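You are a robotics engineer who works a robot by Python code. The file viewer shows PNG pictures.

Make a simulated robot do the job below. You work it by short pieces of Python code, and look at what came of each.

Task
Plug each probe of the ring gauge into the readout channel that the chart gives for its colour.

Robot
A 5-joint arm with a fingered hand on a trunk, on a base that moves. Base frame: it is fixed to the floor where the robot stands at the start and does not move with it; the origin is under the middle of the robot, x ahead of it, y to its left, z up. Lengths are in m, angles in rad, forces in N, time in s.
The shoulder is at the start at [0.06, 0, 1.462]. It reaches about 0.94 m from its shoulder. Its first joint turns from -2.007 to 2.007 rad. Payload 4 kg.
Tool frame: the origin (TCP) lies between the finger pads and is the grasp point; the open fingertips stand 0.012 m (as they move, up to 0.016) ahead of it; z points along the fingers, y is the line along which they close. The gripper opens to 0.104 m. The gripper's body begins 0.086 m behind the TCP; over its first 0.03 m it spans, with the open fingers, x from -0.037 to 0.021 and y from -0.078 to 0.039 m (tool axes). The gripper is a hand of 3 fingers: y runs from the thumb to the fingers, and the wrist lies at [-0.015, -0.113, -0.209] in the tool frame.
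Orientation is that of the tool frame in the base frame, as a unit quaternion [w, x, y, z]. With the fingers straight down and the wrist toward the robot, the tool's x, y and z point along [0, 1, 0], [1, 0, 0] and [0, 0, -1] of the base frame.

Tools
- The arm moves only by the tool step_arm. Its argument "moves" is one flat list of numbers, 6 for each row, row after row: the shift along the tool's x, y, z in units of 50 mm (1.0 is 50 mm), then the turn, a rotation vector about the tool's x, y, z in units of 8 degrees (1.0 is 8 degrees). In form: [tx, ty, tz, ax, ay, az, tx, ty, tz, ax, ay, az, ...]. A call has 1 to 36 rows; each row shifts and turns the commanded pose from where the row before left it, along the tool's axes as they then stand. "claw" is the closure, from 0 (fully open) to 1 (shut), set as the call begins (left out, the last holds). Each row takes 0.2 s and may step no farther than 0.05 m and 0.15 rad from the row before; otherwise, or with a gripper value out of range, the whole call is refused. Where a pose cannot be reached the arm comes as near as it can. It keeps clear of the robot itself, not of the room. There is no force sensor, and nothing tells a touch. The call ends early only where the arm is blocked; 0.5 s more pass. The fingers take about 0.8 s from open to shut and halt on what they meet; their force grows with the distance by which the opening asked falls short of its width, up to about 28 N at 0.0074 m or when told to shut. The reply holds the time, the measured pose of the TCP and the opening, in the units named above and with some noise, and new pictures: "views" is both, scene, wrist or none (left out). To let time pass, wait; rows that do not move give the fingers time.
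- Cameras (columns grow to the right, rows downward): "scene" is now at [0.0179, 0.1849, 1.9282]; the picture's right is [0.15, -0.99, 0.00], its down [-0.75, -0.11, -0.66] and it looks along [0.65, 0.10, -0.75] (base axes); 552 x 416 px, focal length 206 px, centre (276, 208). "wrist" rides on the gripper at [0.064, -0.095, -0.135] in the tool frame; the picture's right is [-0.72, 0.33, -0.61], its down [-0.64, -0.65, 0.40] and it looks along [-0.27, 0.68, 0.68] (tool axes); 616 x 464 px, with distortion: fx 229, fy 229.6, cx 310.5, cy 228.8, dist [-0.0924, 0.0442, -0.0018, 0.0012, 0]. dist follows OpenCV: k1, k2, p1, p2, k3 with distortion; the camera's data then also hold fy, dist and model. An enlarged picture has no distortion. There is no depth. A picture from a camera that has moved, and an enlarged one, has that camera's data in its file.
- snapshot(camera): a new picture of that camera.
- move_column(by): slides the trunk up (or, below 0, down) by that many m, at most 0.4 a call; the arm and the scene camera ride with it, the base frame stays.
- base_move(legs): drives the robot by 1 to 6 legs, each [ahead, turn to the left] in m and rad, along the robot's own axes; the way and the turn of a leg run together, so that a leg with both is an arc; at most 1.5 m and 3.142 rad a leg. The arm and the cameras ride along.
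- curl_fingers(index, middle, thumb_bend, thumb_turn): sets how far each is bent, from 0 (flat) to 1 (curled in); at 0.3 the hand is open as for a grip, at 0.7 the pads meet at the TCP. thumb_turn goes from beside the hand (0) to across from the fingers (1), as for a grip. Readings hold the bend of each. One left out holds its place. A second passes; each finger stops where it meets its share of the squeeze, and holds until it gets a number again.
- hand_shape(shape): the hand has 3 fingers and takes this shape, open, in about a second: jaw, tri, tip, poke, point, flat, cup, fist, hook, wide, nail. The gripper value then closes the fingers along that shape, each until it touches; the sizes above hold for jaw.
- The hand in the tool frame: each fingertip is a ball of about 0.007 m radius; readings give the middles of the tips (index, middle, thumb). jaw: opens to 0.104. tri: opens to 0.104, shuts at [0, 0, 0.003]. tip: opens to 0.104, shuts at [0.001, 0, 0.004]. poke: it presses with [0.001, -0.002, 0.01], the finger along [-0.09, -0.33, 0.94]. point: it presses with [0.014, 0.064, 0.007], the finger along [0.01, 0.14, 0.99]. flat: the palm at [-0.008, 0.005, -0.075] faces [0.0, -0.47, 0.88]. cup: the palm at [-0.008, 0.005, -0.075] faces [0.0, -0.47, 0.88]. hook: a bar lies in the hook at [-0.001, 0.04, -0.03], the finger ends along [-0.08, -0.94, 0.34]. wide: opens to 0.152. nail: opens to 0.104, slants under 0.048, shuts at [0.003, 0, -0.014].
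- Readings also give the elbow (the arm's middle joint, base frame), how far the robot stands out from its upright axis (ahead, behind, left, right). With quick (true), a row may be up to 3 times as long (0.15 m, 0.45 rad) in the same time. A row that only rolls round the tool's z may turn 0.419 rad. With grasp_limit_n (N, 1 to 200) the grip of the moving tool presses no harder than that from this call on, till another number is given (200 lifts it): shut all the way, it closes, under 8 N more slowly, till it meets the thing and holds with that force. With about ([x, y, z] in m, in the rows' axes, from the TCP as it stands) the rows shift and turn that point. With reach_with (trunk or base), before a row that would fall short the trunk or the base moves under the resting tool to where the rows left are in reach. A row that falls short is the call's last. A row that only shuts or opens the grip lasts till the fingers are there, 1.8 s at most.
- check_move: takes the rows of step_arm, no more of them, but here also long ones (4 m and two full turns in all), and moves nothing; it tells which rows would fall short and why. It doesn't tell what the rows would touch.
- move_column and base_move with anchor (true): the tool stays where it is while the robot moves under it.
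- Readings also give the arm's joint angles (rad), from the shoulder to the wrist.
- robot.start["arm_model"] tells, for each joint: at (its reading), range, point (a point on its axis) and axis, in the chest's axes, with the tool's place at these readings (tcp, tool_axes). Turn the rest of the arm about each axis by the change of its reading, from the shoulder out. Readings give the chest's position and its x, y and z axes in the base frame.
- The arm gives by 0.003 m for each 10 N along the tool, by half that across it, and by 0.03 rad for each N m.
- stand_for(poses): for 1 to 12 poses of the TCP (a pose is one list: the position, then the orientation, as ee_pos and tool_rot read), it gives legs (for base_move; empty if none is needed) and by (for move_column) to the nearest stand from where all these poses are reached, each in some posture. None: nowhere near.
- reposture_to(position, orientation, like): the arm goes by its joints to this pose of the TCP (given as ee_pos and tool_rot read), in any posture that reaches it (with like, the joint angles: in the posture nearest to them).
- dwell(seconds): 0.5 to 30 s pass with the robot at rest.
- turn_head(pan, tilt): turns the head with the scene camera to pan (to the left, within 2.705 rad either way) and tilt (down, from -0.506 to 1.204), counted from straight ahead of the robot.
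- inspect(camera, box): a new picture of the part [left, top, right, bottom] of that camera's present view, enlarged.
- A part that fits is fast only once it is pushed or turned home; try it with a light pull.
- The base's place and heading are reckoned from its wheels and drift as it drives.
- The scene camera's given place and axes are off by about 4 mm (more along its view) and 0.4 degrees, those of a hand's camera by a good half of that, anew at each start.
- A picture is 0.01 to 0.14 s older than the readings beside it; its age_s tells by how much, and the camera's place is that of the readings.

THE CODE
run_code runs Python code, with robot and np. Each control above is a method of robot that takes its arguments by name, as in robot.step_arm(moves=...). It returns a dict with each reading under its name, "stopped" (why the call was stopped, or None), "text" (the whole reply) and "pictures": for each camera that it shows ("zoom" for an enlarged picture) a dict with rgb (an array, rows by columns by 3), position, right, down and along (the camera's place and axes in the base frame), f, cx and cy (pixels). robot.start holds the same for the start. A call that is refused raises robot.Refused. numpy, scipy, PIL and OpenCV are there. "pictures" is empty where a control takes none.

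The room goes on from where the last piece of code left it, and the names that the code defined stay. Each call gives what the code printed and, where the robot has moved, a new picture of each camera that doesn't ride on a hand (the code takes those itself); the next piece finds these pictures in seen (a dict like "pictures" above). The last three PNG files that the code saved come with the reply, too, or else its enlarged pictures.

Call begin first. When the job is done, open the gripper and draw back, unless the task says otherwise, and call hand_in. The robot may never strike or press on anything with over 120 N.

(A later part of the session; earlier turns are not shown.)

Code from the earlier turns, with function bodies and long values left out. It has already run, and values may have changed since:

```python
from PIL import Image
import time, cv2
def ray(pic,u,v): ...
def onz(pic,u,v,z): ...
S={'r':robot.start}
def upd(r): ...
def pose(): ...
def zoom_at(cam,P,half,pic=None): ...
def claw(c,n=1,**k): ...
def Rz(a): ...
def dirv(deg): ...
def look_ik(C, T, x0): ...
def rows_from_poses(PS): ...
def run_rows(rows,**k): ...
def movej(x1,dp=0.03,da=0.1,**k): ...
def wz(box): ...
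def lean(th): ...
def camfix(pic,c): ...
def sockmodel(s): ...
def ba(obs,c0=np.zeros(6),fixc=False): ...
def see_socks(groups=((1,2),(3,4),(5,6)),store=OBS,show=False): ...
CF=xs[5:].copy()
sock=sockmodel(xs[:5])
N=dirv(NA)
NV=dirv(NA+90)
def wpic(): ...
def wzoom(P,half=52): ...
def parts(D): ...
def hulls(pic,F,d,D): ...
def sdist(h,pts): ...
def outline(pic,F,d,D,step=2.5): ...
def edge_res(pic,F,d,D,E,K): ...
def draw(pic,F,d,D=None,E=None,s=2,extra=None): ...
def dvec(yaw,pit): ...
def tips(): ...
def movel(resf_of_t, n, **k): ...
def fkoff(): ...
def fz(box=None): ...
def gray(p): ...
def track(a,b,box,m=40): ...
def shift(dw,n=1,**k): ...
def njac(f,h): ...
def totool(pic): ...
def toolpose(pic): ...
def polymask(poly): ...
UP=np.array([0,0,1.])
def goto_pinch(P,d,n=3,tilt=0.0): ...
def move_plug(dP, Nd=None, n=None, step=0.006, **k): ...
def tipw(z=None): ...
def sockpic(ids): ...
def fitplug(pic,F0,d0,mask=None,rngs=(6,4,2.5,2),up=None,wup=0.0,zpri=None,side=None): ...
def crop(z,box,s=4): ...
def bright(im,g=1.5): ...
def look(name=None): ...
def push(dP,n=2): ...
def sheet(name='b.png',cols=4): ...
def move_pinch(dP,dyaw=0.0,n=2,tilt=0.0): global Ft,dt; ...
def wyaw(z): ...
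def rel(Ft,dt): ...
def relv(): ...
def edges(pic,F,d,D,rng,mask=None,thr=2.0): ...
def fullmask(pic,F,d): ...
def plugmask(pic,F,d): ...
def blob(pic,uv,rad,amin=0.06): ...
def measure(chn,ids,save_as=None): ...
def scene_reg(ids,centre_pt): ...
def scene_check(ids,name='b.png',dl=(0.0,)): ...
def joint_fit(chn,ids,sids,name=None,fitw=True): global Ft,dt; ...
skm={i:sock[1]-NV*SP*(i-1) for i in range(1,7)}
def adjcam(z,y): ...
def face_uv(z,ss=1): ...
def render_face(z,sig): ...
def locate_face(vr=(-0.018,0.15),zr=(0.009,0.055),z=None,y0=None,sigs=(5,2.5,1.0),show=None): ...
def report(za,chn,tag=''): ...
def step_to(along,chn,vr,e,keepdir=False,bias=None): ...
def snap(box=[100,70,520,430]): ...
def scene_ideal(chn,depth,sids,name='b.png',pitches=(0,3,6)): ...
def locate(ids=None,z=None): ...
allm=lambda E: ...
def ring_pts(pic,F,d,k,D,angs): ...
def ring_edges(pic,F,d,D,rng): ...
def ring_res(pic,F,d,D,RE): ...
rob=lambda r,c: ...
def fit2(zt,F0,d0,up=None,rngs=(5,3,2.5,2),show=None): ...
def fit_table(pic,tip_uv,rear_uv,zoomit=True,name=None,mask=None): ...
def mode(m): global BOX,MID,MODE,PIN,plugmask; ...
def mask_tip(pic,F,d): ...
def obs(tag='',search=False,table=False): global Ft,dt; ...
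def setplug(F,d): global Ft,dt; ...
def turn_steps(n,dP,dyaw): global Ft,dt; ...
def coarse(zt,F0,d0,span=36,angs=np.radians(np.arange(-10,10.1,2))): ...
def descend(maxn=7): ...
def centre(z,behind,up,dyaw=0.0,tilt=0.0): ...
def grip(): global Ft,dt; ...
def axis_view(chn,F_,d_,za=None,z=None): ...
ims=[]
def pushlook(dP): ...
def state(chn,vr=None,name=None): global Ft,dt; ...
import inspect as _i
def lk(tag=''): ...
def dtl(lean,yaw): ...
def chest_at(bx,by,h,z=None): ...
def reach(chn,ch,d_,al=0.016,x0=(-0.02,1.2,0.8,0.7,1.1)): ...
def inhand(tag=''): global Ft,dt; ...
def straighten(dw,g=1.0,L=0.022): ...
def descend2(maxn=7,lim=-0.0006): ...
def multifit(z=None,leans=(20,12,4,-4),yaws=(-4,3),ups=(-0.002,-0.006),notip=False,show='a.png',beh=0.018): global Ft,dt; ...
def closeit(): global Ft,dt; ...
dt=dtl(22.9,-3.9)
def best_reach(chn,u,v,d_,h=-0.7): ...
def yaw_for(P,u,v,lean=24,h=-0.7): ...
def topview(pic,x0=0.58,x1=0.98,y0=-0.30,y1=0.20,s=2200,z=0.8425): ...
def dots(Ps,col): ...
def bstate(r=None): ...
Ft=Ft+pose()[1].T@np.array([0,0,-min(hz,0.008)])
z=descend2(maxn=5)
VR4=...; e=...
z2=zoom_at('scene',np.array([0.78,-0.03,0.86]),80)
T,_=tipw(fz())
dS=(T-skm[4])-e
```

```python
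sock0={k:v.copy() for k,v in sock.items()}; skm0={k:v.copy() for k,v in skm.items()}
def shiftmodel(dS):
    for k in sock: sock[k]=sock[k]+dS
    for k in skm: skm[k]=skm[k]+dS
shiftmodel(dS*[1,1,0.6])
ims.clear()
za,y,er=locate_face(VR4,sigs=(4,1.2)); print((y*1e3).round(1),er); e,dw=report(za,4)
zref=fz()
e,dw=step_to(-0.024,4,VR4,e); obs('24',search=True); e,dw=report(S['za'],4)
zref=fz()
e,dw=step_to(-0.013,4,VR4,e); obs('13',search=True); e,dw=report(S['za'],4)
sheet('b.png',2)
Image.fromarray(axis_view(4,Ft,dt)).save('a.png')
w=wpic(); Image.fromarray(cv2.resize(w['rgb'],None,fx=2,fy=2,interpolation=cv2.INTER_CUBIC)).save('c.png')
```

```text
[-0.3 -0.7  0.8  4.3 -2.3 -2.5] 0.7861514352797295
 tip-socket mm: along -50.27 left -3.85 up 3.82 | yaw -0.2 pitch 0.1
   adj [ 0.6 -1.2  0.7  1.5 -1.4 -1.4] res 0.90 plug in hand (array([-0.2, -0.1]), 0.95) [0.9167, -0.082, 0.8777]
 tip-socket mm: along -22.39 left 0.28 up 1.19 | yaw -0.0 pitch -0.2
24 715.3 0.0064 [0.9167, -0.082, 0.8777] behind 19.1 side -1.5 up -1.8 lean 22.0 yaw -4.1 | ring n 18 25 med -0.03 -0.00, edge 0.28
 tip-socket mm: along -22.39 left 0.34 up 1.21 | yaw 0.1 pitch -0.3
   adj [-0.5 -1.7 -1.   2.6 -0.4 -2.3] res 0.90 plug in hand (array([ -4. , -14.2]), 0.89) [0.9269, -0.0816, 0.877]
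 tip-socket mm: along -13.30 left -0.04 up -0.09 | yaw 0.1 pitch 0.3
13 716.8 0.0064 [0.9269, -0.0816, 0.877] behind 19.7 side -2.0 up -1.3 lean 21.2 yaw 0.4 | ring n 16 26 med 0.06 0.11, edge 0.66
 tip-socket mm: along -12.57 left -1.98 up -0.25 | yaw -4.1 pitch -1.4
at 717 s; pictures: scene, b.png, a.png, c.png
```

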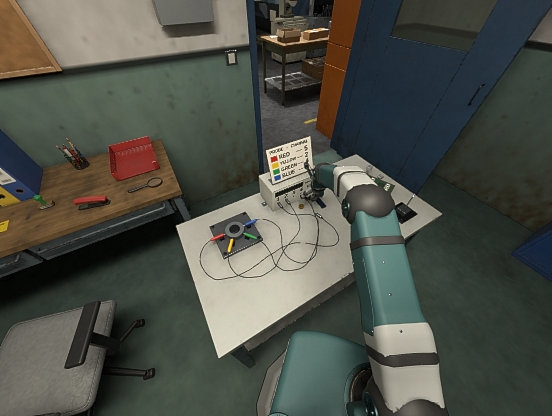

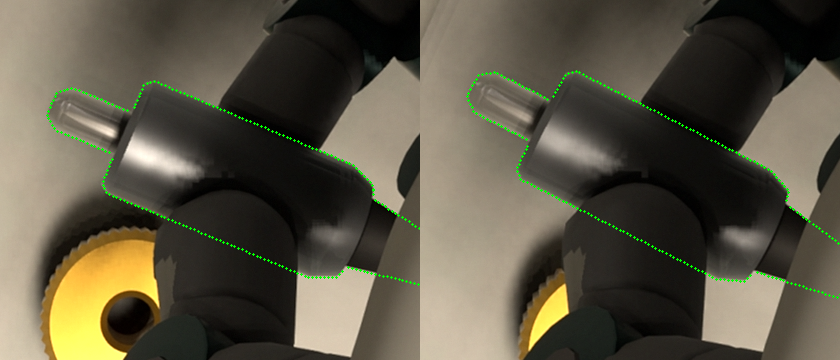

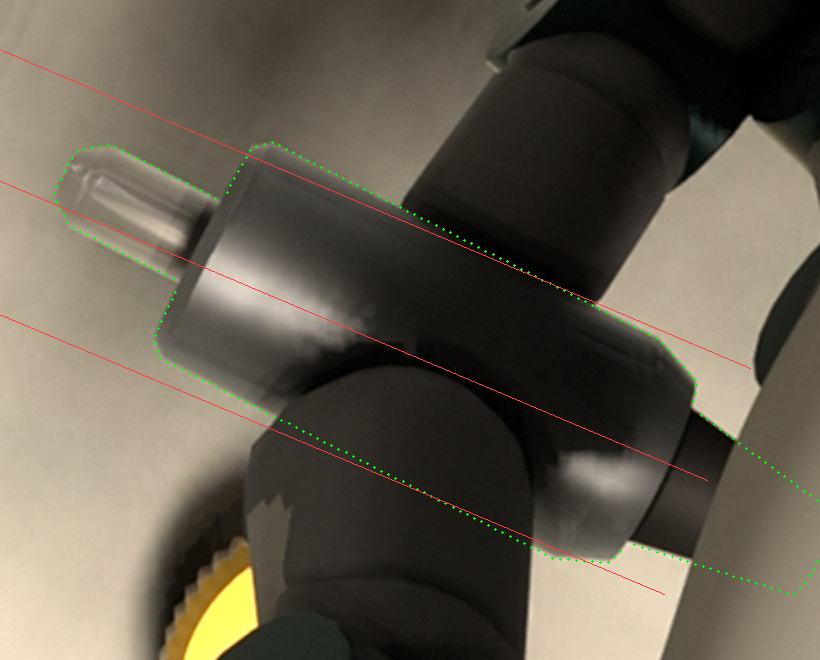

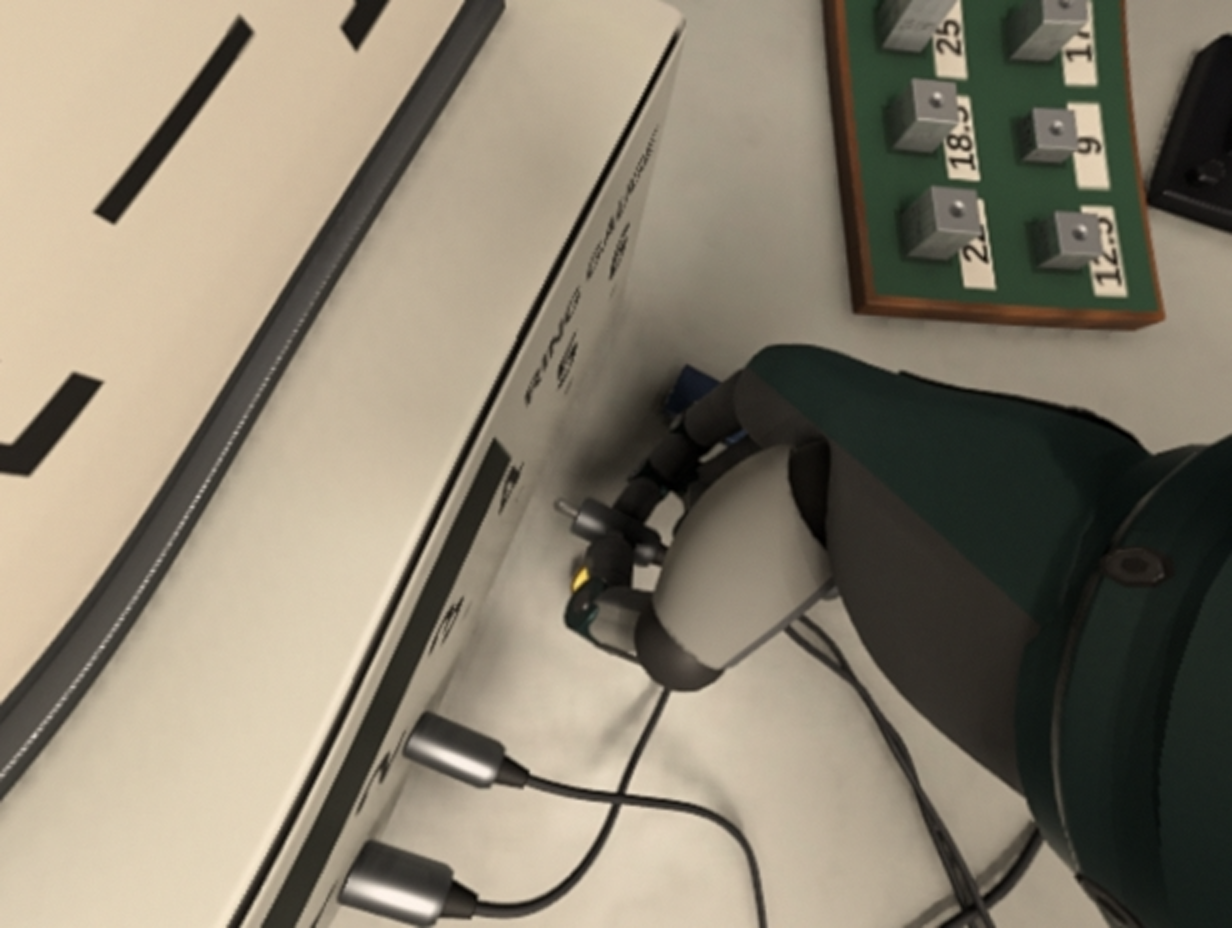

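```python
def onplane(pic,u,v,P0,n):
    o,dd=ray(pic,u,v); return o+dd*((P0-o)@n)/(dd@n)
def fc(P): return ((P-sock[1])@N*1e3).round(1),(-(P-sock[1])@NV*1e3).round(1),P[2].round(4)
print('cam',fc(w['position']))
zt_=0.0
for uv in ((683,25),(500,410),(300,825)): P=onplane(w,uv[0]/2,uv[1]/2,sock[1],N); print('edge',fc(P))
for zt_ in (0.95,0.96,0.97):
    print(zt_,[fc(onz(w,uv[0]/2,uv[1]/2,zt_)) for uv in ((683,25),(500,410),(505,8),(250,455),(0,790))])
z2=zoom_at('scene',w['position'],40); Image.fromarray(cv2.resize(z2['rgb'],None,fx=2,fy=2,interpolation=cv2.INTER_CUBIC)).save('a.png')
multifit(leans=(22,19),yaws=(-2,1),ups=(-0.0015,-0.003),show='b.png',beh=0.0195); e,dw=report(S['za'],4)
```

```text
cam (np.float64(-20.6), np.float64(118.9), np.float64(1.0502))
edge (np.float64(0.0), np.float64(224.5), np.float64(0.9751))
edge (np.float64(0.0), np.float64(134.3), np.float64(0.9666))
edge (np.float64(-0.0), np.float64(60.5), np.float64(0.9684))
0.95 [(np.float64(6.9), np.float64(259.7), np.float64(0.95)), (np.float64(4.1), np.float64(137.4), np.float64(0.95)), (np.float64(51.5), np.float64(238.8), np.float64(0.95)), (np.float64(48.3), np.float64(106.8), np.float64(0.95)), (np.float64(51.8), np.float64(41.1), np.float64(0.95))]
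0.96 [(np.float64(4.1), np.float64(245.6), np.float64(0.96)), (np.float64(1.6), np.float64(135.6), np.float64(0.96)), (np.float64(44.4), np.float64(226.9), np.float64(0.96)), (np.float64(41.4), np.float64(108.0), np.float64(0.96)), (np.float64(44.6), np.float64(48.8), np.float64(0.96))]
0.97 [(np.float64(1.4), np.float64(231.6), np.float64(0.97)), (np.float64(-0.8), np.float64(133.7), np.float64(0.97)), (np.float64(37.2), np.float64(214.9), np.float64(0.97)), (np.float64(34.6), np.float64(109.2), np.float64(0.97)), (np.float64(37.4), np.float64(56.6), np.float64(0.97))]
0.0588 behind 19.7 side -2.0 up -1.3 lean 21.1 yaw 0.3 ring n 17 26 med 0.08 0.11, edge 0.66
0.0588 behind 19.7 side -2.0 up -1.3 lean 21.1 yaw 0.3 ring n 17 26 med 0.09 0.11, edge 0.66
0.0588 behind 19.7 side -2.0 up -1.3 lean 21.1 yaw 0.3 ring n 17 26 med 0.09 0.11, edge 0.66
0.0588 behind 19.7 side -2.0 up -1.3 lean 21.1 yaw 0.3 ring n 17 26 med 0.09 0.11, edge 0.66
 tip-socket mm: along -12.56 left -1.97 up -0.22 | yaw -4.1 pitch -1.4
at 717 s; pictures: a.png, b.png
```

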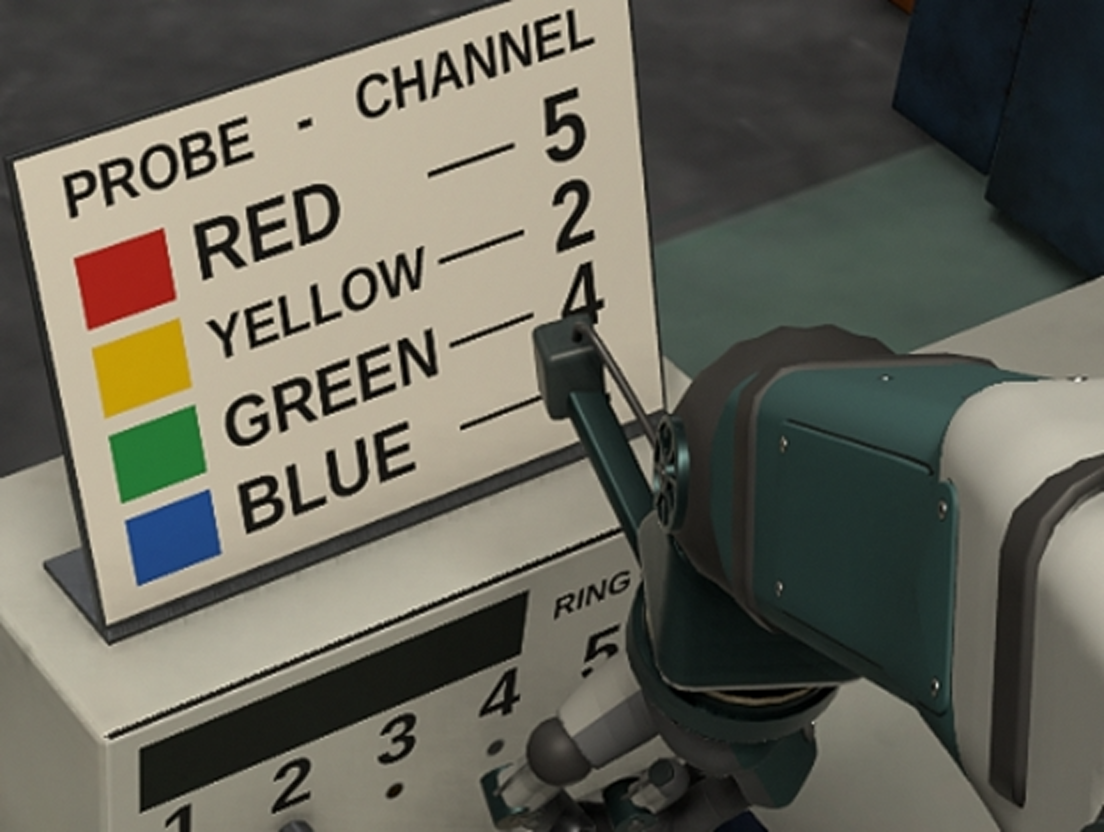

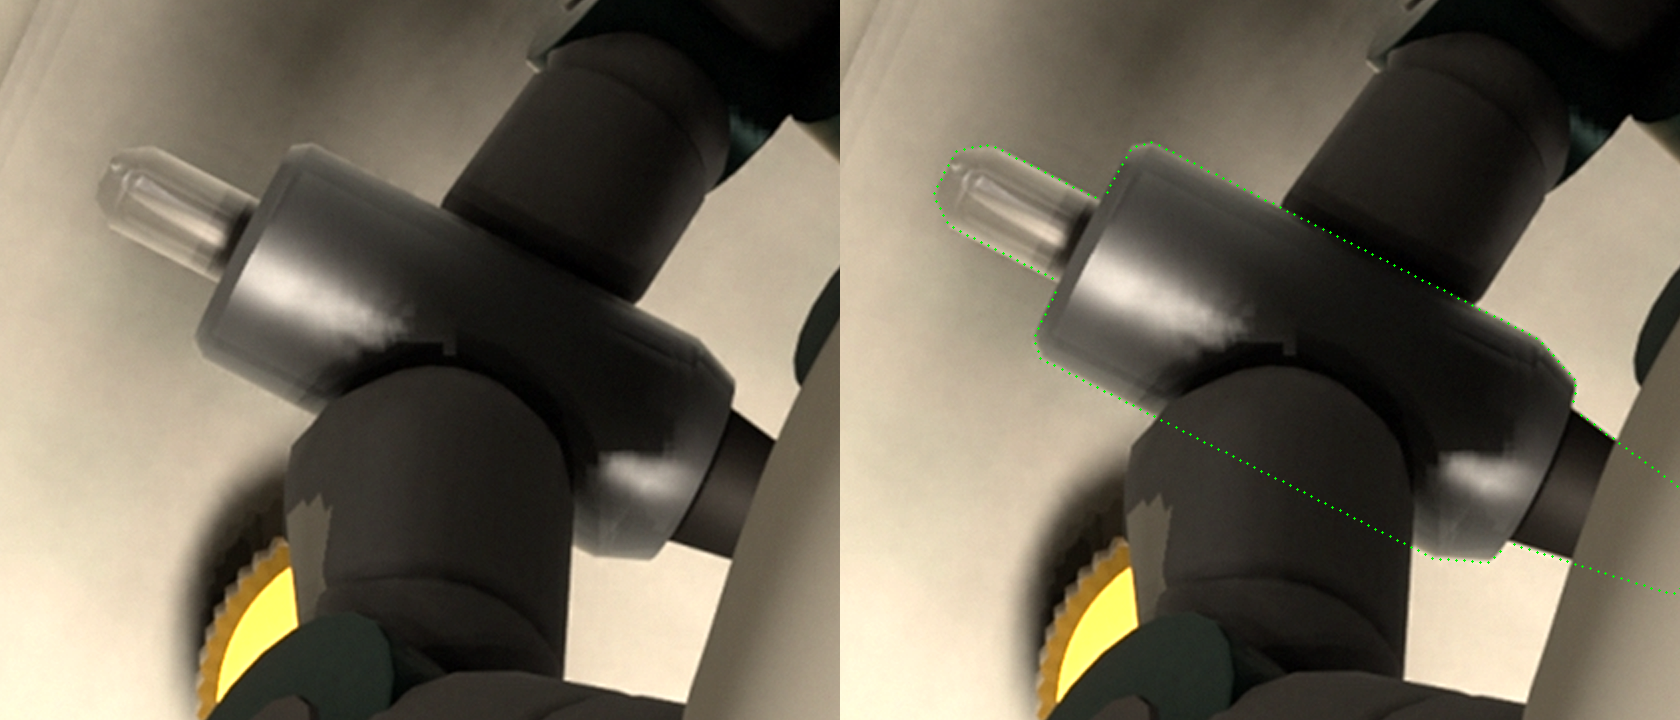

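```python
ims.clear()
zref=fz()
e,dw=step_to(-0.009,4,VR4,e); obs('9',search=True); e,dw=report(S['za'],4)
zref=fz()
e,dw=step_to(-0.003,4,VR4,e); obs('3',search=True); e,dw=report(S['za'],4)
sheet('b.png',2)
Image.fromarray(axis_view(4,Ft,dt)).save('a.png')
```

```text
adj [ 0.3 -1.8 -0.6  2.8 -1.  -0.8] res 1.02 plug in hand (array([2.3, 7.2]), 0.9) [0.9319, -0.0813, 0.8782]
 tip-socket mm: along -8.74 left 0.06 up 0.53 | yaw -0.4 pitch 0.2
9 718.7 0.0064 [0.9319, -0.0813, 0.8782] behind 19.4 side -1.9 up -1.4 lean 21.4 yaw -1.8 | ring n 16 26 med 0.04 0.09, edge 0.40
 tip-socket mm: along -9.17 left 0.97 up 0.78 | yaw 1.6 pitch 1.0
   adj [-0.1 -1.4  0.   3.6 -1.5 -1.6] res 1.04 plug in hand (array([-0.1,  0. ]), 0.99) [0.9368, -0.0803, 0.8782]
 tip-socket mm: along -3.26 left 0.05 up 0.80 | yaw 0.1 pitch 0.0
3 720.1 0.0064 [0.9368, -0.0803, 0.8782] behind 19.5 side -2.0 up -1.3 lean 20.9 yaw -2.2 | ring n 16 26 med -0.10 0.00, edge 0.26
 tip-socket mm: along -3.21 left 0.09 up 1.30 | yaw 0.2 pitch 0.7
at 720 s; pictures: scene, b.png, a.png
```

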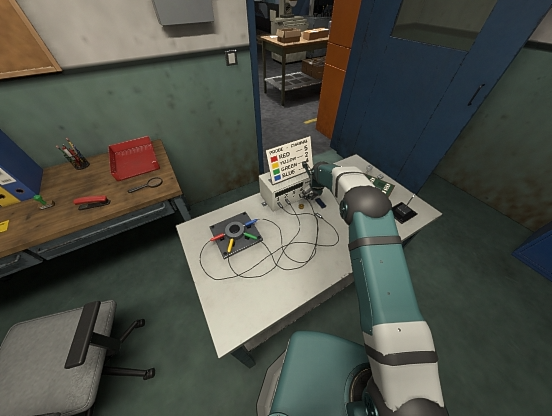

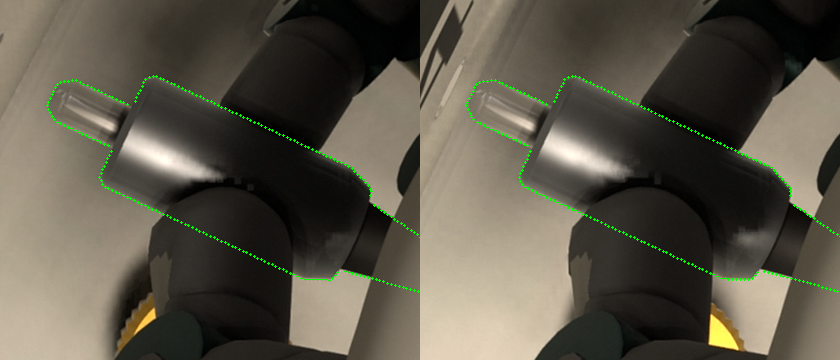

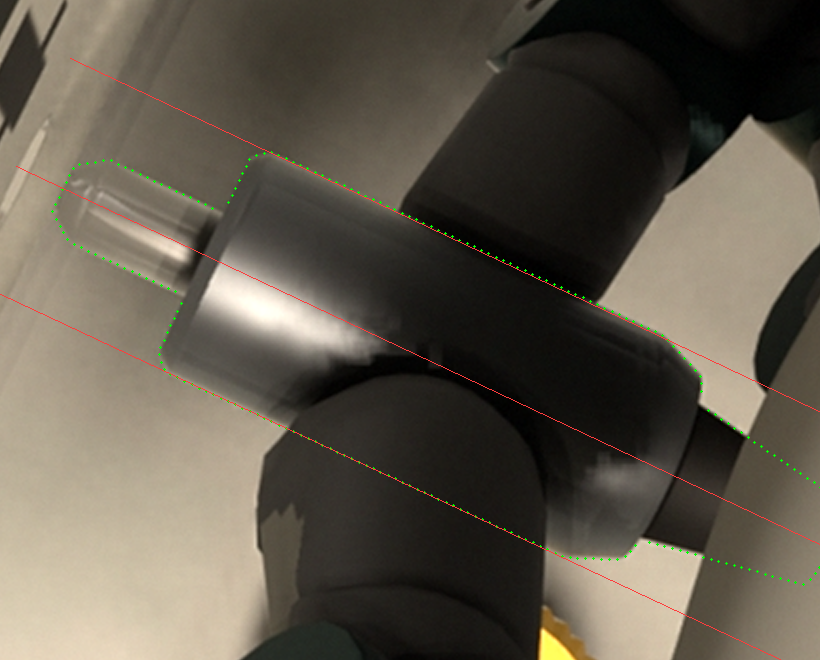

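```python
ims.clear(); zref=fz()
push(0.0038*N-0.0008*UP); dw=inhand('0.6')
push(0.002*N); dw=inhand('2.6')
if relv()[0]>0.0183:
    push(0.0015*N); dw=inhand('4.1')
sheet('b.png',3); print(S['r']['fingertips'])
ims.clear(); lk(); sheet('a.png',1)
```

```text
[0.94, -0.0785, 0.8775] 0.0064
0.6 behind 18.9 side -1.5 up -2.0 lean 19.5 yaw -0.6 ring n 26 26 med -0.05 0.08, edge 0.24 | yaw -1.8 pitch 0.9 front.N -8.7 0.0064
[0.9414, -0.0788, 0.8776] 0.0066
2.6 behind 18.5 side -1.9 up -1.3 lean 19.8 yaw -0.8 ring n 26 26 med -0.09 0.05, edge 0.19 | yaw -1.7 pitch 0.7 front.N -8.4 0.0066
[0.9423, -0.0788, 0.8772] 0.0066
4.1 behind 18.3 side -1.9 up -1.3 lean 19.8 yaw -0.4 ring n 27 26 med -0.09 0.09, edge 0.20 | yaw -2.1 pitch 0.6 front.N -8.2 0.0066
[[0.0036, 0.0092, -0.0131], [-0.0083, -0.0022, -0.0586], [0.0029, -0.0136, -0.0151]]
 [0.9423, -0.0788, 0.8772] 0.0066 [0.0036, 0.0092, -0.0131] [0.0029, -0.0136, -0.0151]
at 724 s; pictures: scene, b.png, a.png
```

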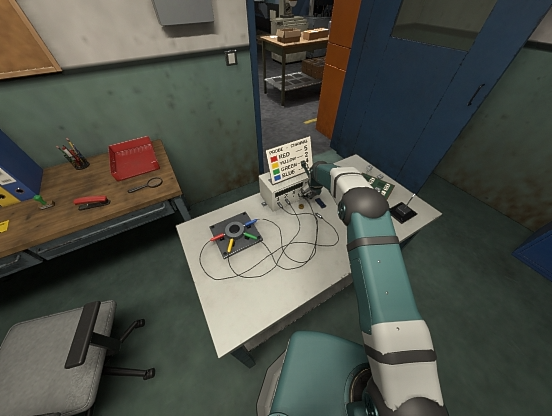

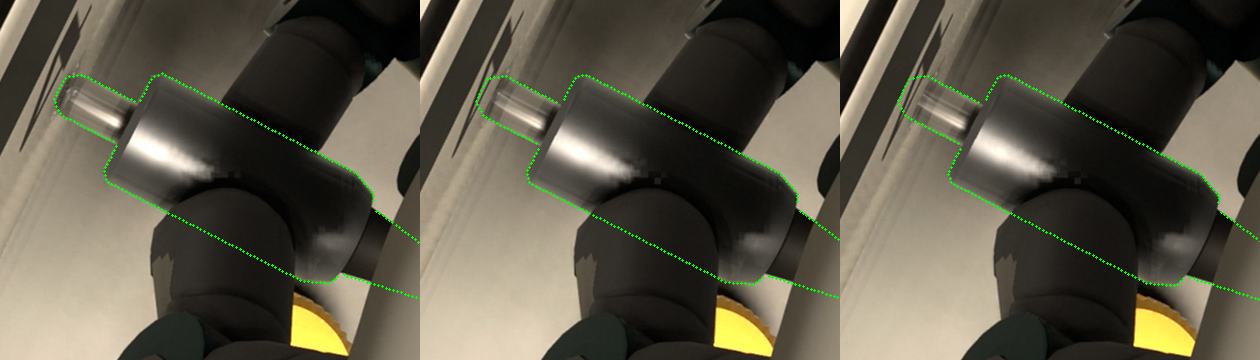

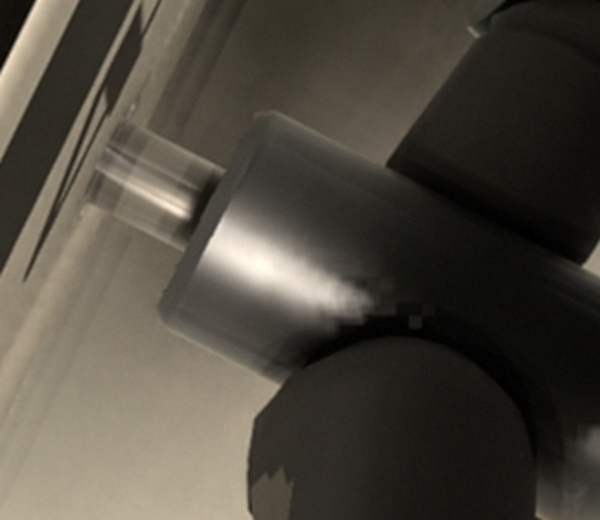

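```python
ims.clear()
def clipv(v,m=0.0007): n=np.linalg.norm(v); return v if n<m else v*m/n
for k in range(3):
    push(0.0018*N+clipv(straighten(dw,0.7))); dw=inhand(str(k))
    if relv()[0]<0.0162 or relv()[2]<-0.0028: break
lk(); ims[-1]=cv2.resize(ims[-1],(420,360))
sheet('b.png',4); print(S['r']['fingertips'])
```

```text
[0.9437, -0.0784, 0.8778] 0.0066
0 behind 18.1 side -1.8 up -1.3 lean 20.1 yaw -0.7 ring n 30 26 med -0.01 0.04, edge 0.18 | yaw -1.6 pitch 0.4 front.N -6.4 0.0066
[0.946, -0.0793, 0.878] 0.0066
1 behind 17.3 side -1.6 up -1.5 lean 21.8 yaw -2.7 ring n 25 25 med -0.09 0.08, edge 0.33 | yaw 1.0 pitch 0.1 front.N -5.8 0.0066
[0.9463, -0.0798, 0.8772] 0.0061
2 behind 16.5 side -1.4 up -1.6 lean 21.4 yaw -1.9 ring n 31 25 med 0.01 0.01, edge 0.29 | yaw 0.1 pitch 0.1 front.N -4.7 0.0061
 [0.9463, -0.0798, 0.8772] 0.0061 [0.0038, 0.0096, -0.0132] [0.0017, -0.0129, -0.0153]
[[0.0038, 0.0096, -0.0132], [-0.0083, -0.0022, -0.0586], [0.0017, -0.0129, -0.0153]]
at 728 s; pictures: scene, b.png
```

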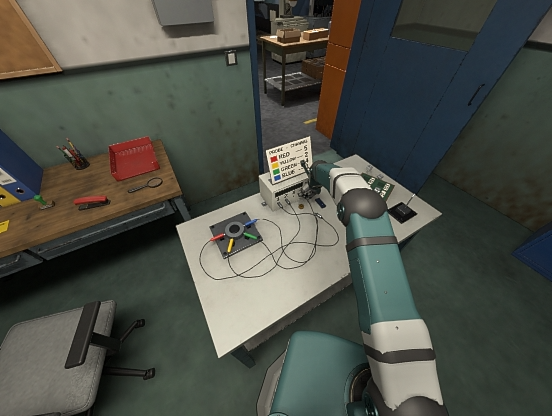

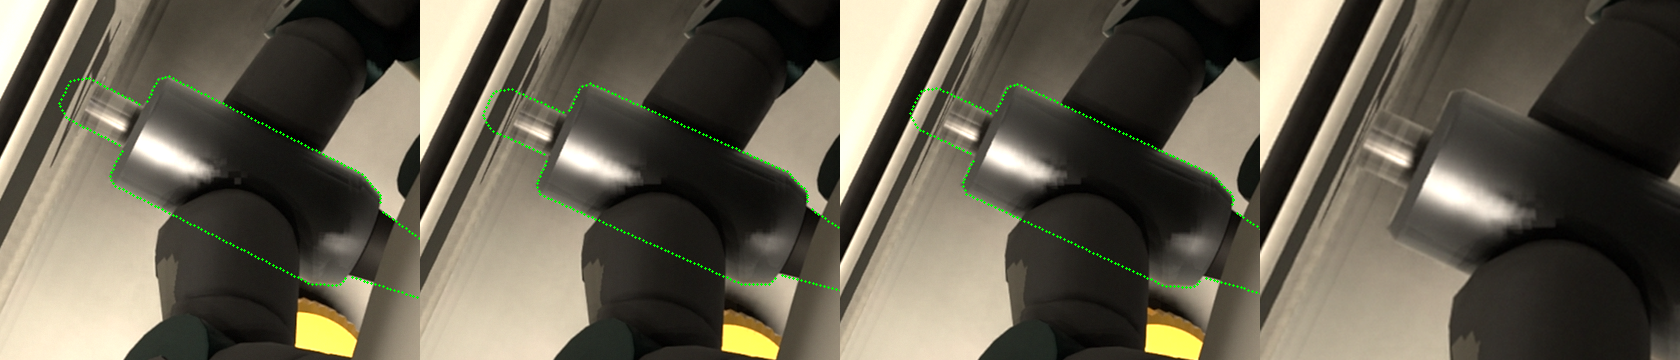

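```python
ims.clear()
claw(1.0,2,grasp_limit_n=22); upd(robot.dwell(seconds=0.5)); dw=inhand('22N'); Fk,dk=Ft.copy(),dt.copy(); ims.clear(); snap()
push(0.0018*N+clipv(straighten(dw,0.4),0.0004)); snap()
push(0.0018*N); snap()
push(0.0018*N); snap()
sheet('b.png',2); print(S['r']['fingertips'])
```

```text
22N behind 16.6 side -1.3 up -0.9 lean 21.3 yaw -1.6 ring n 28 26 med -0.00 0.09, edge 0.23 | yaw -0.1 pitch 0.1 front.N -4.5 0.0063
[0.948, -0.0776, 0.8781] 0.0063
[0.9511, -0.0767, 0.8772] 0.0062
[0.9513, -0.0768, 0.877] 0.0062
[[0.0025, 0.0096, -0.0142], [-0.0083, -0.0022, -0.0586], [0.0015, -0.0133, -0.016]]
at 732 s; pictures: scene, b.png
```

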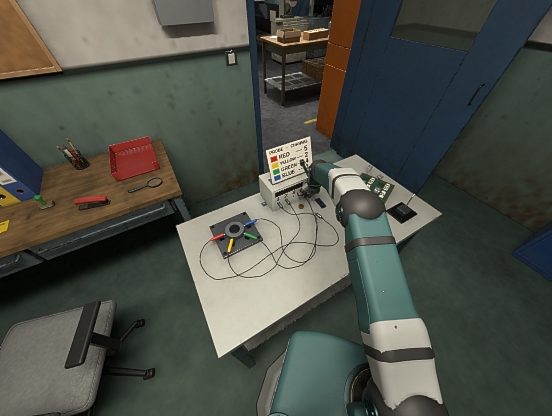

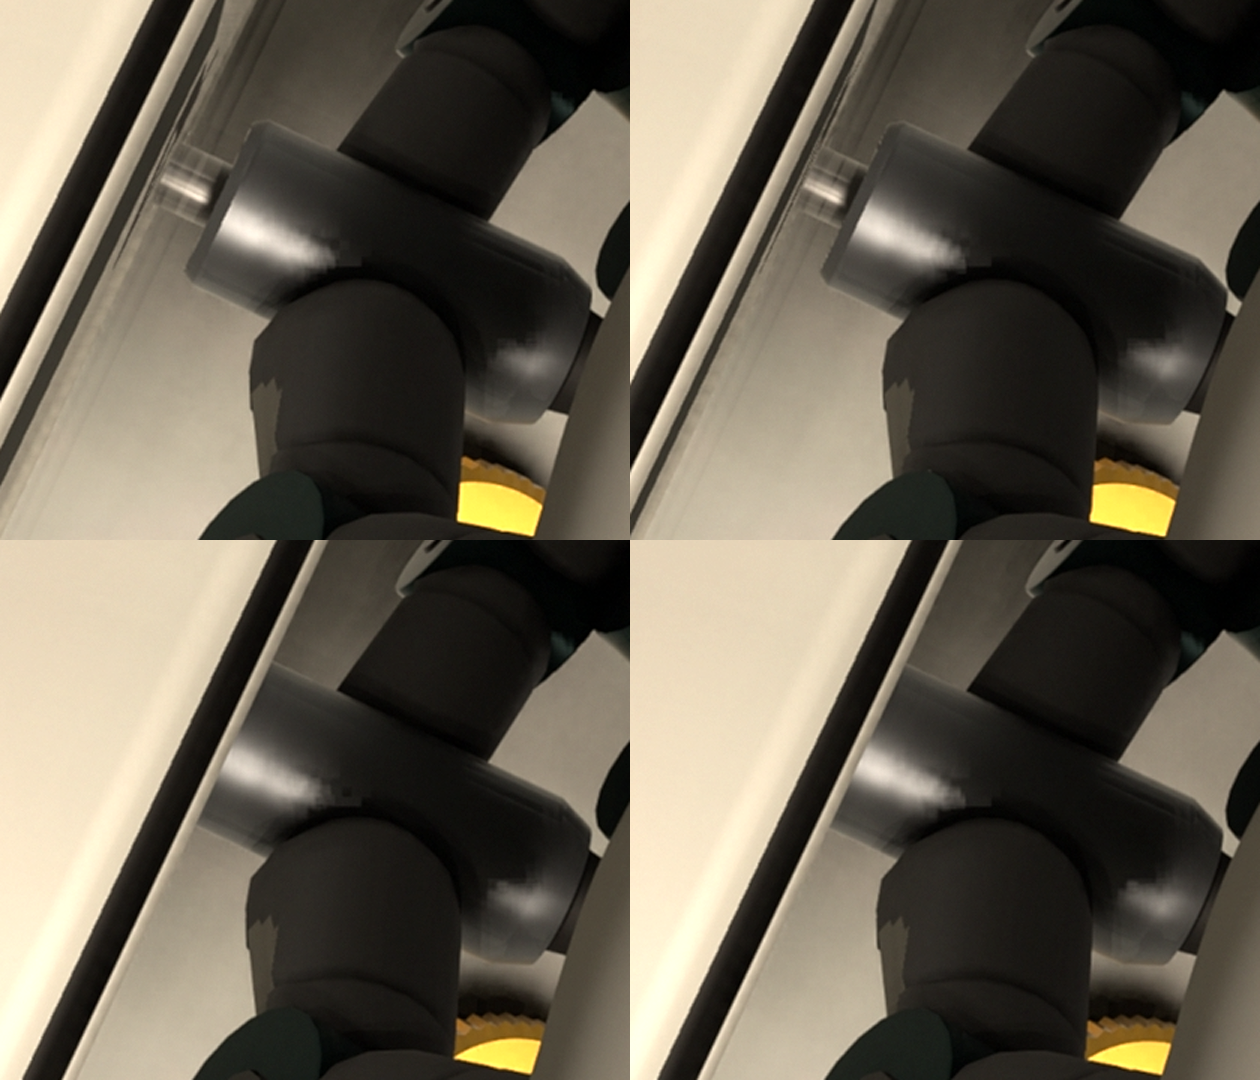

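```python
ims.clear()
def finish():
    push(-0.004*N); lk('unload')
    claw(1.0,3,grasp_limit_n=3); upd(robot.dwell(seconds=0.7)); lk('weak')
    push(-0.003*N); lk('pull')
    push(-0.003*N); lk('pull2')
    claw(0.76,5,grasp_limit_n=200); upd(robot.dwell(seconds=0.5)); lk('open')
    move_plug(-0.010*N+0.022*UP-0.004*NV,None); lk('up')
    move_plug(-0.04*N+0.025*UP,None); upd(robot.dwell(seconds=0.5))
finish()
sheet('b.png',3)
w=wpic(); Image.fromarray(cv2.resize(w['rgb'],None,fx=2,fy=2,interpolation=cv2.INTER_CUBIC)).save('c.png')
z2=zoom_at('scene',np.array([0.80,-0.06,0.86]),70); Image.fromarray(topview(z2)).save('a.png')
```

```text
[0.9504, -0.0777, 0.8774] 0.006
unload [0.9504, -0.0777, 0.8774] 0.006 [0.0025, 0.0096, -0.0142] [0.0036, -0.0134, -0.0161]
weak [0.9507, -0.079, 0.8783] 0.0069 [0.003, 0.01, -0.0127] [0.0027, -0.0135, -0.0148]
[0.9483, -0.079, 0.8779] 0.0066
pull [0.9483, -0.079, 0.8779] 0.0066 [0.0032, 0.0099, -0.0126] [0.0041, -0.0144, -0.0153]
[0.9454, -0.0783, 0.8775] 0.0066
pull2 [0.9454, -0.0783, 0.8775] 0.0066 [0.0032, 0.0099, -0.0126] [0.0041, -0.0144, -0.0153]
open [0.9456, -0.079, 0.8778] 0.0262 [0.0014, 0.0189, -0.0127] [0.0009, -0.0209, -0.0152]
up [0.9352, -0.0859, 0.899] 0.0262 [0.0014, 0.0189, -0.0127] [0.0009, -0.0209, -0.0152]
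at 744 s; pictures: scene, b.png, c.png, a.png
```

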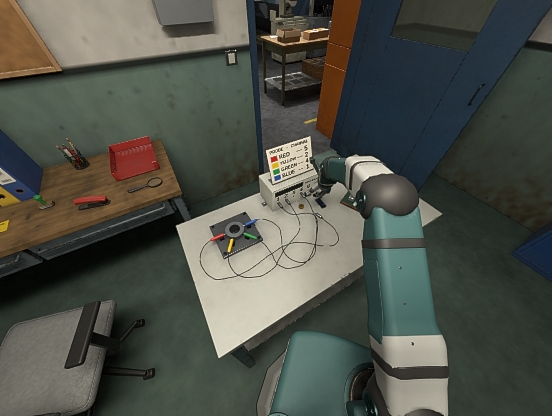

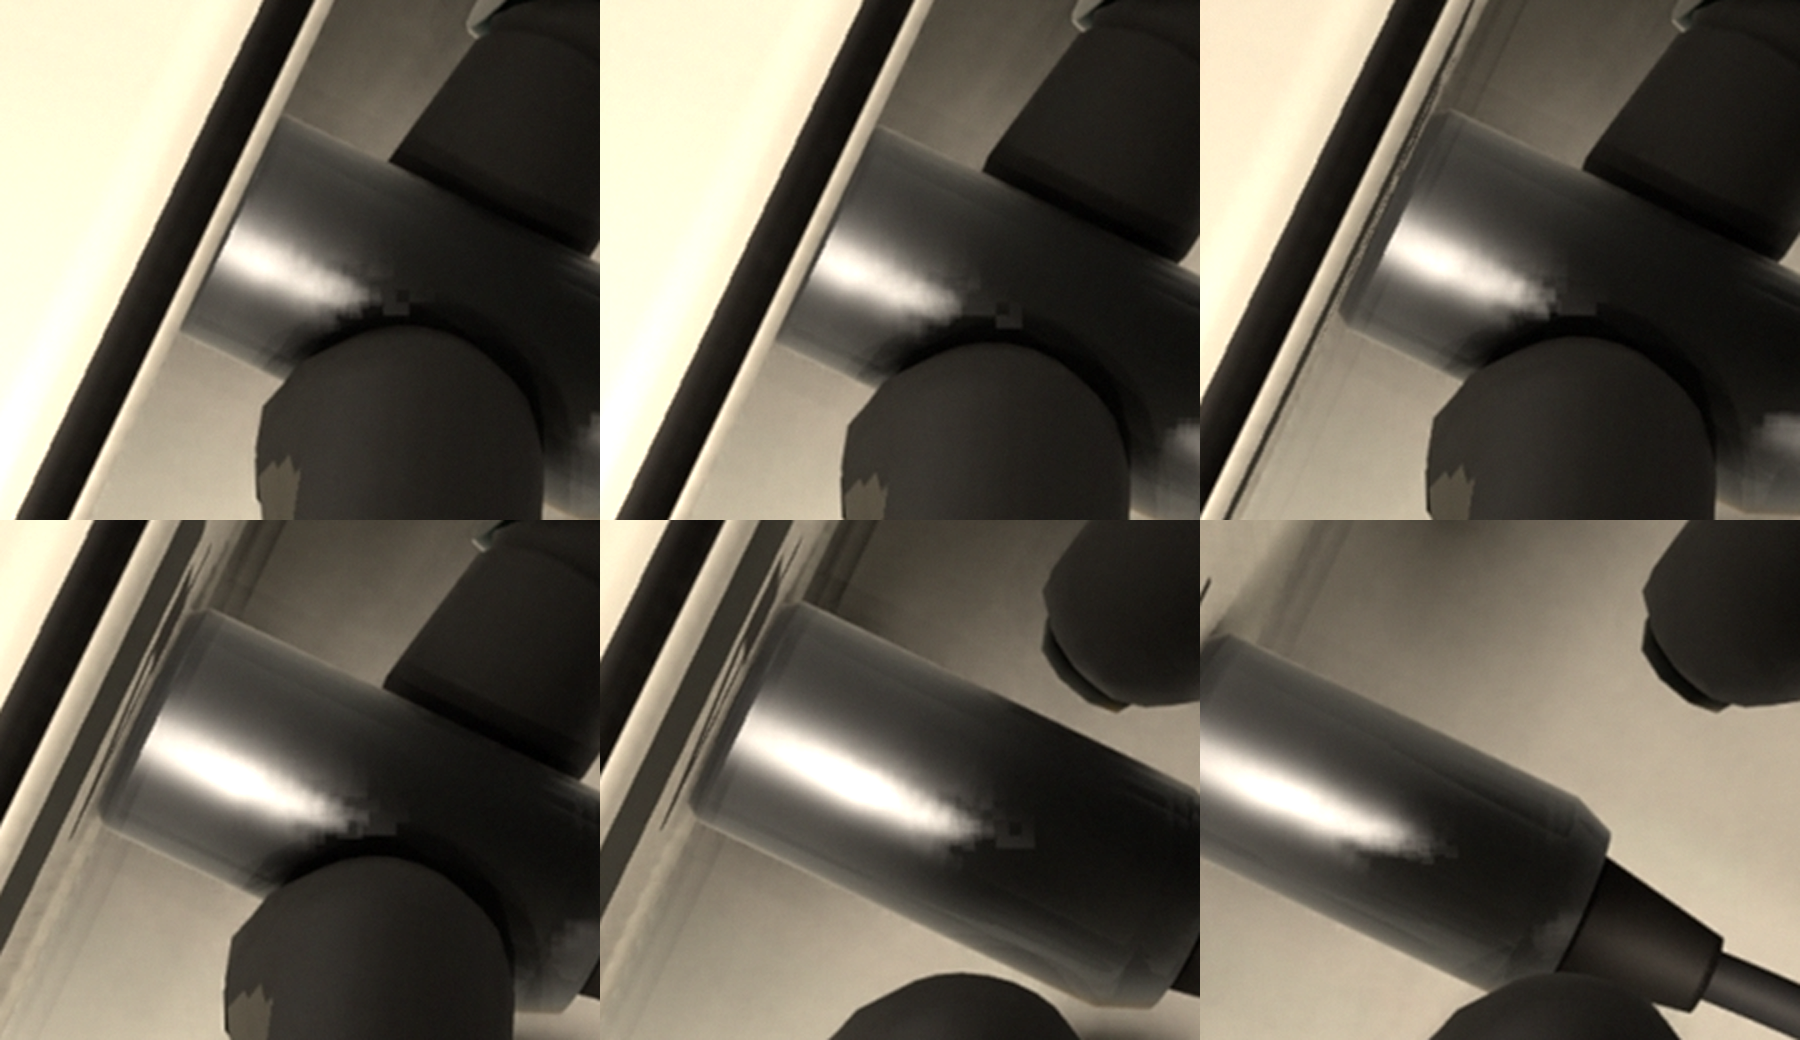

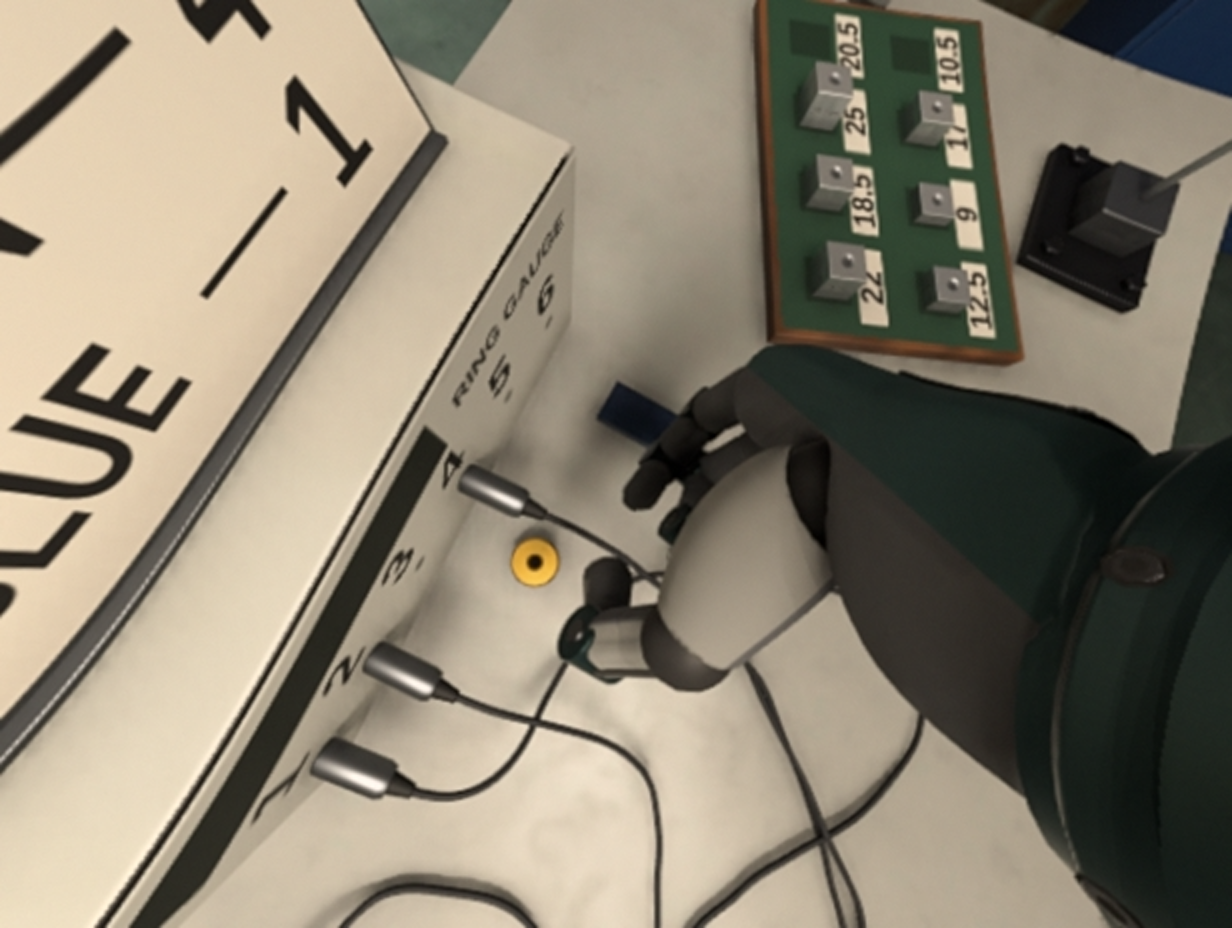

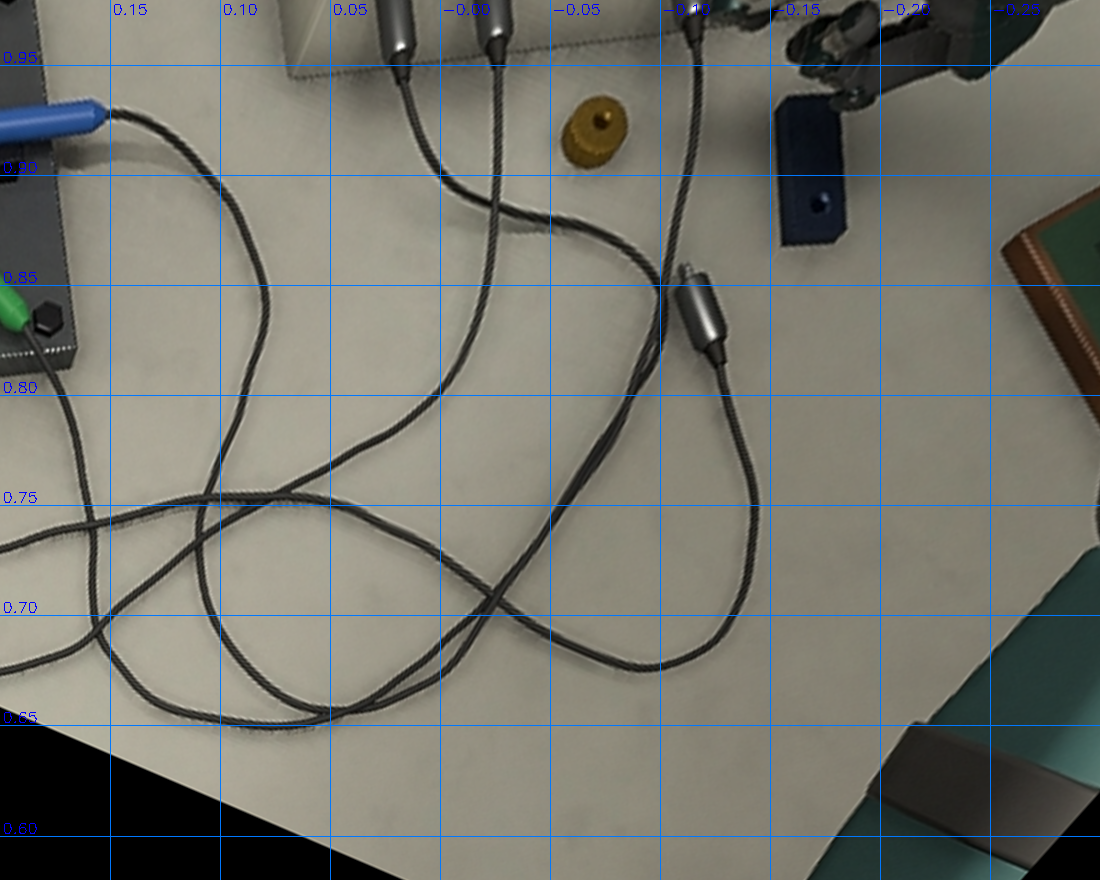

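```python
ims.clear()
hd=dirv(35); F=np.array([0.851,-0.109,0.8472]); d=dirv(20)
goto_pinch(F-0.075*d+0.075*UP,hd,n=10,tilt=1.5)
goto_pinch(F-0.075*d+0.035*UP,hd,n=5,tilt=1.5); upd(robot.dwell(seconds=0.5))
w=wpic(); Image.fromarray(cv2.resize(w['rgb'],None,fx=2,fy=2,interpolation=cv2.INTER_CUBIC)).save('c.png')
zr=wzoom(F-0.02*d,70); Image.fromarray(cv2.resize(zr['rgb'],None,fx=2,fy=2,interpolation=cv2.INTER_CUBIC)).save('b.png')
Image.fromarray(topview(camfix(w,CF) if 'dist' not in w else w,x0=0.72,x1=0.95,y0=-0.22,y1=0.02,s=4000)).save('a.png')
p,R=pose(); dd=R.T@hd; print('lean',np.degrees(np.arctan2(dd[2],dd[0])))
```

```text
lean 22.121379958071422
at 748 s; pictures: scene, c.png, b.png, a.png
```

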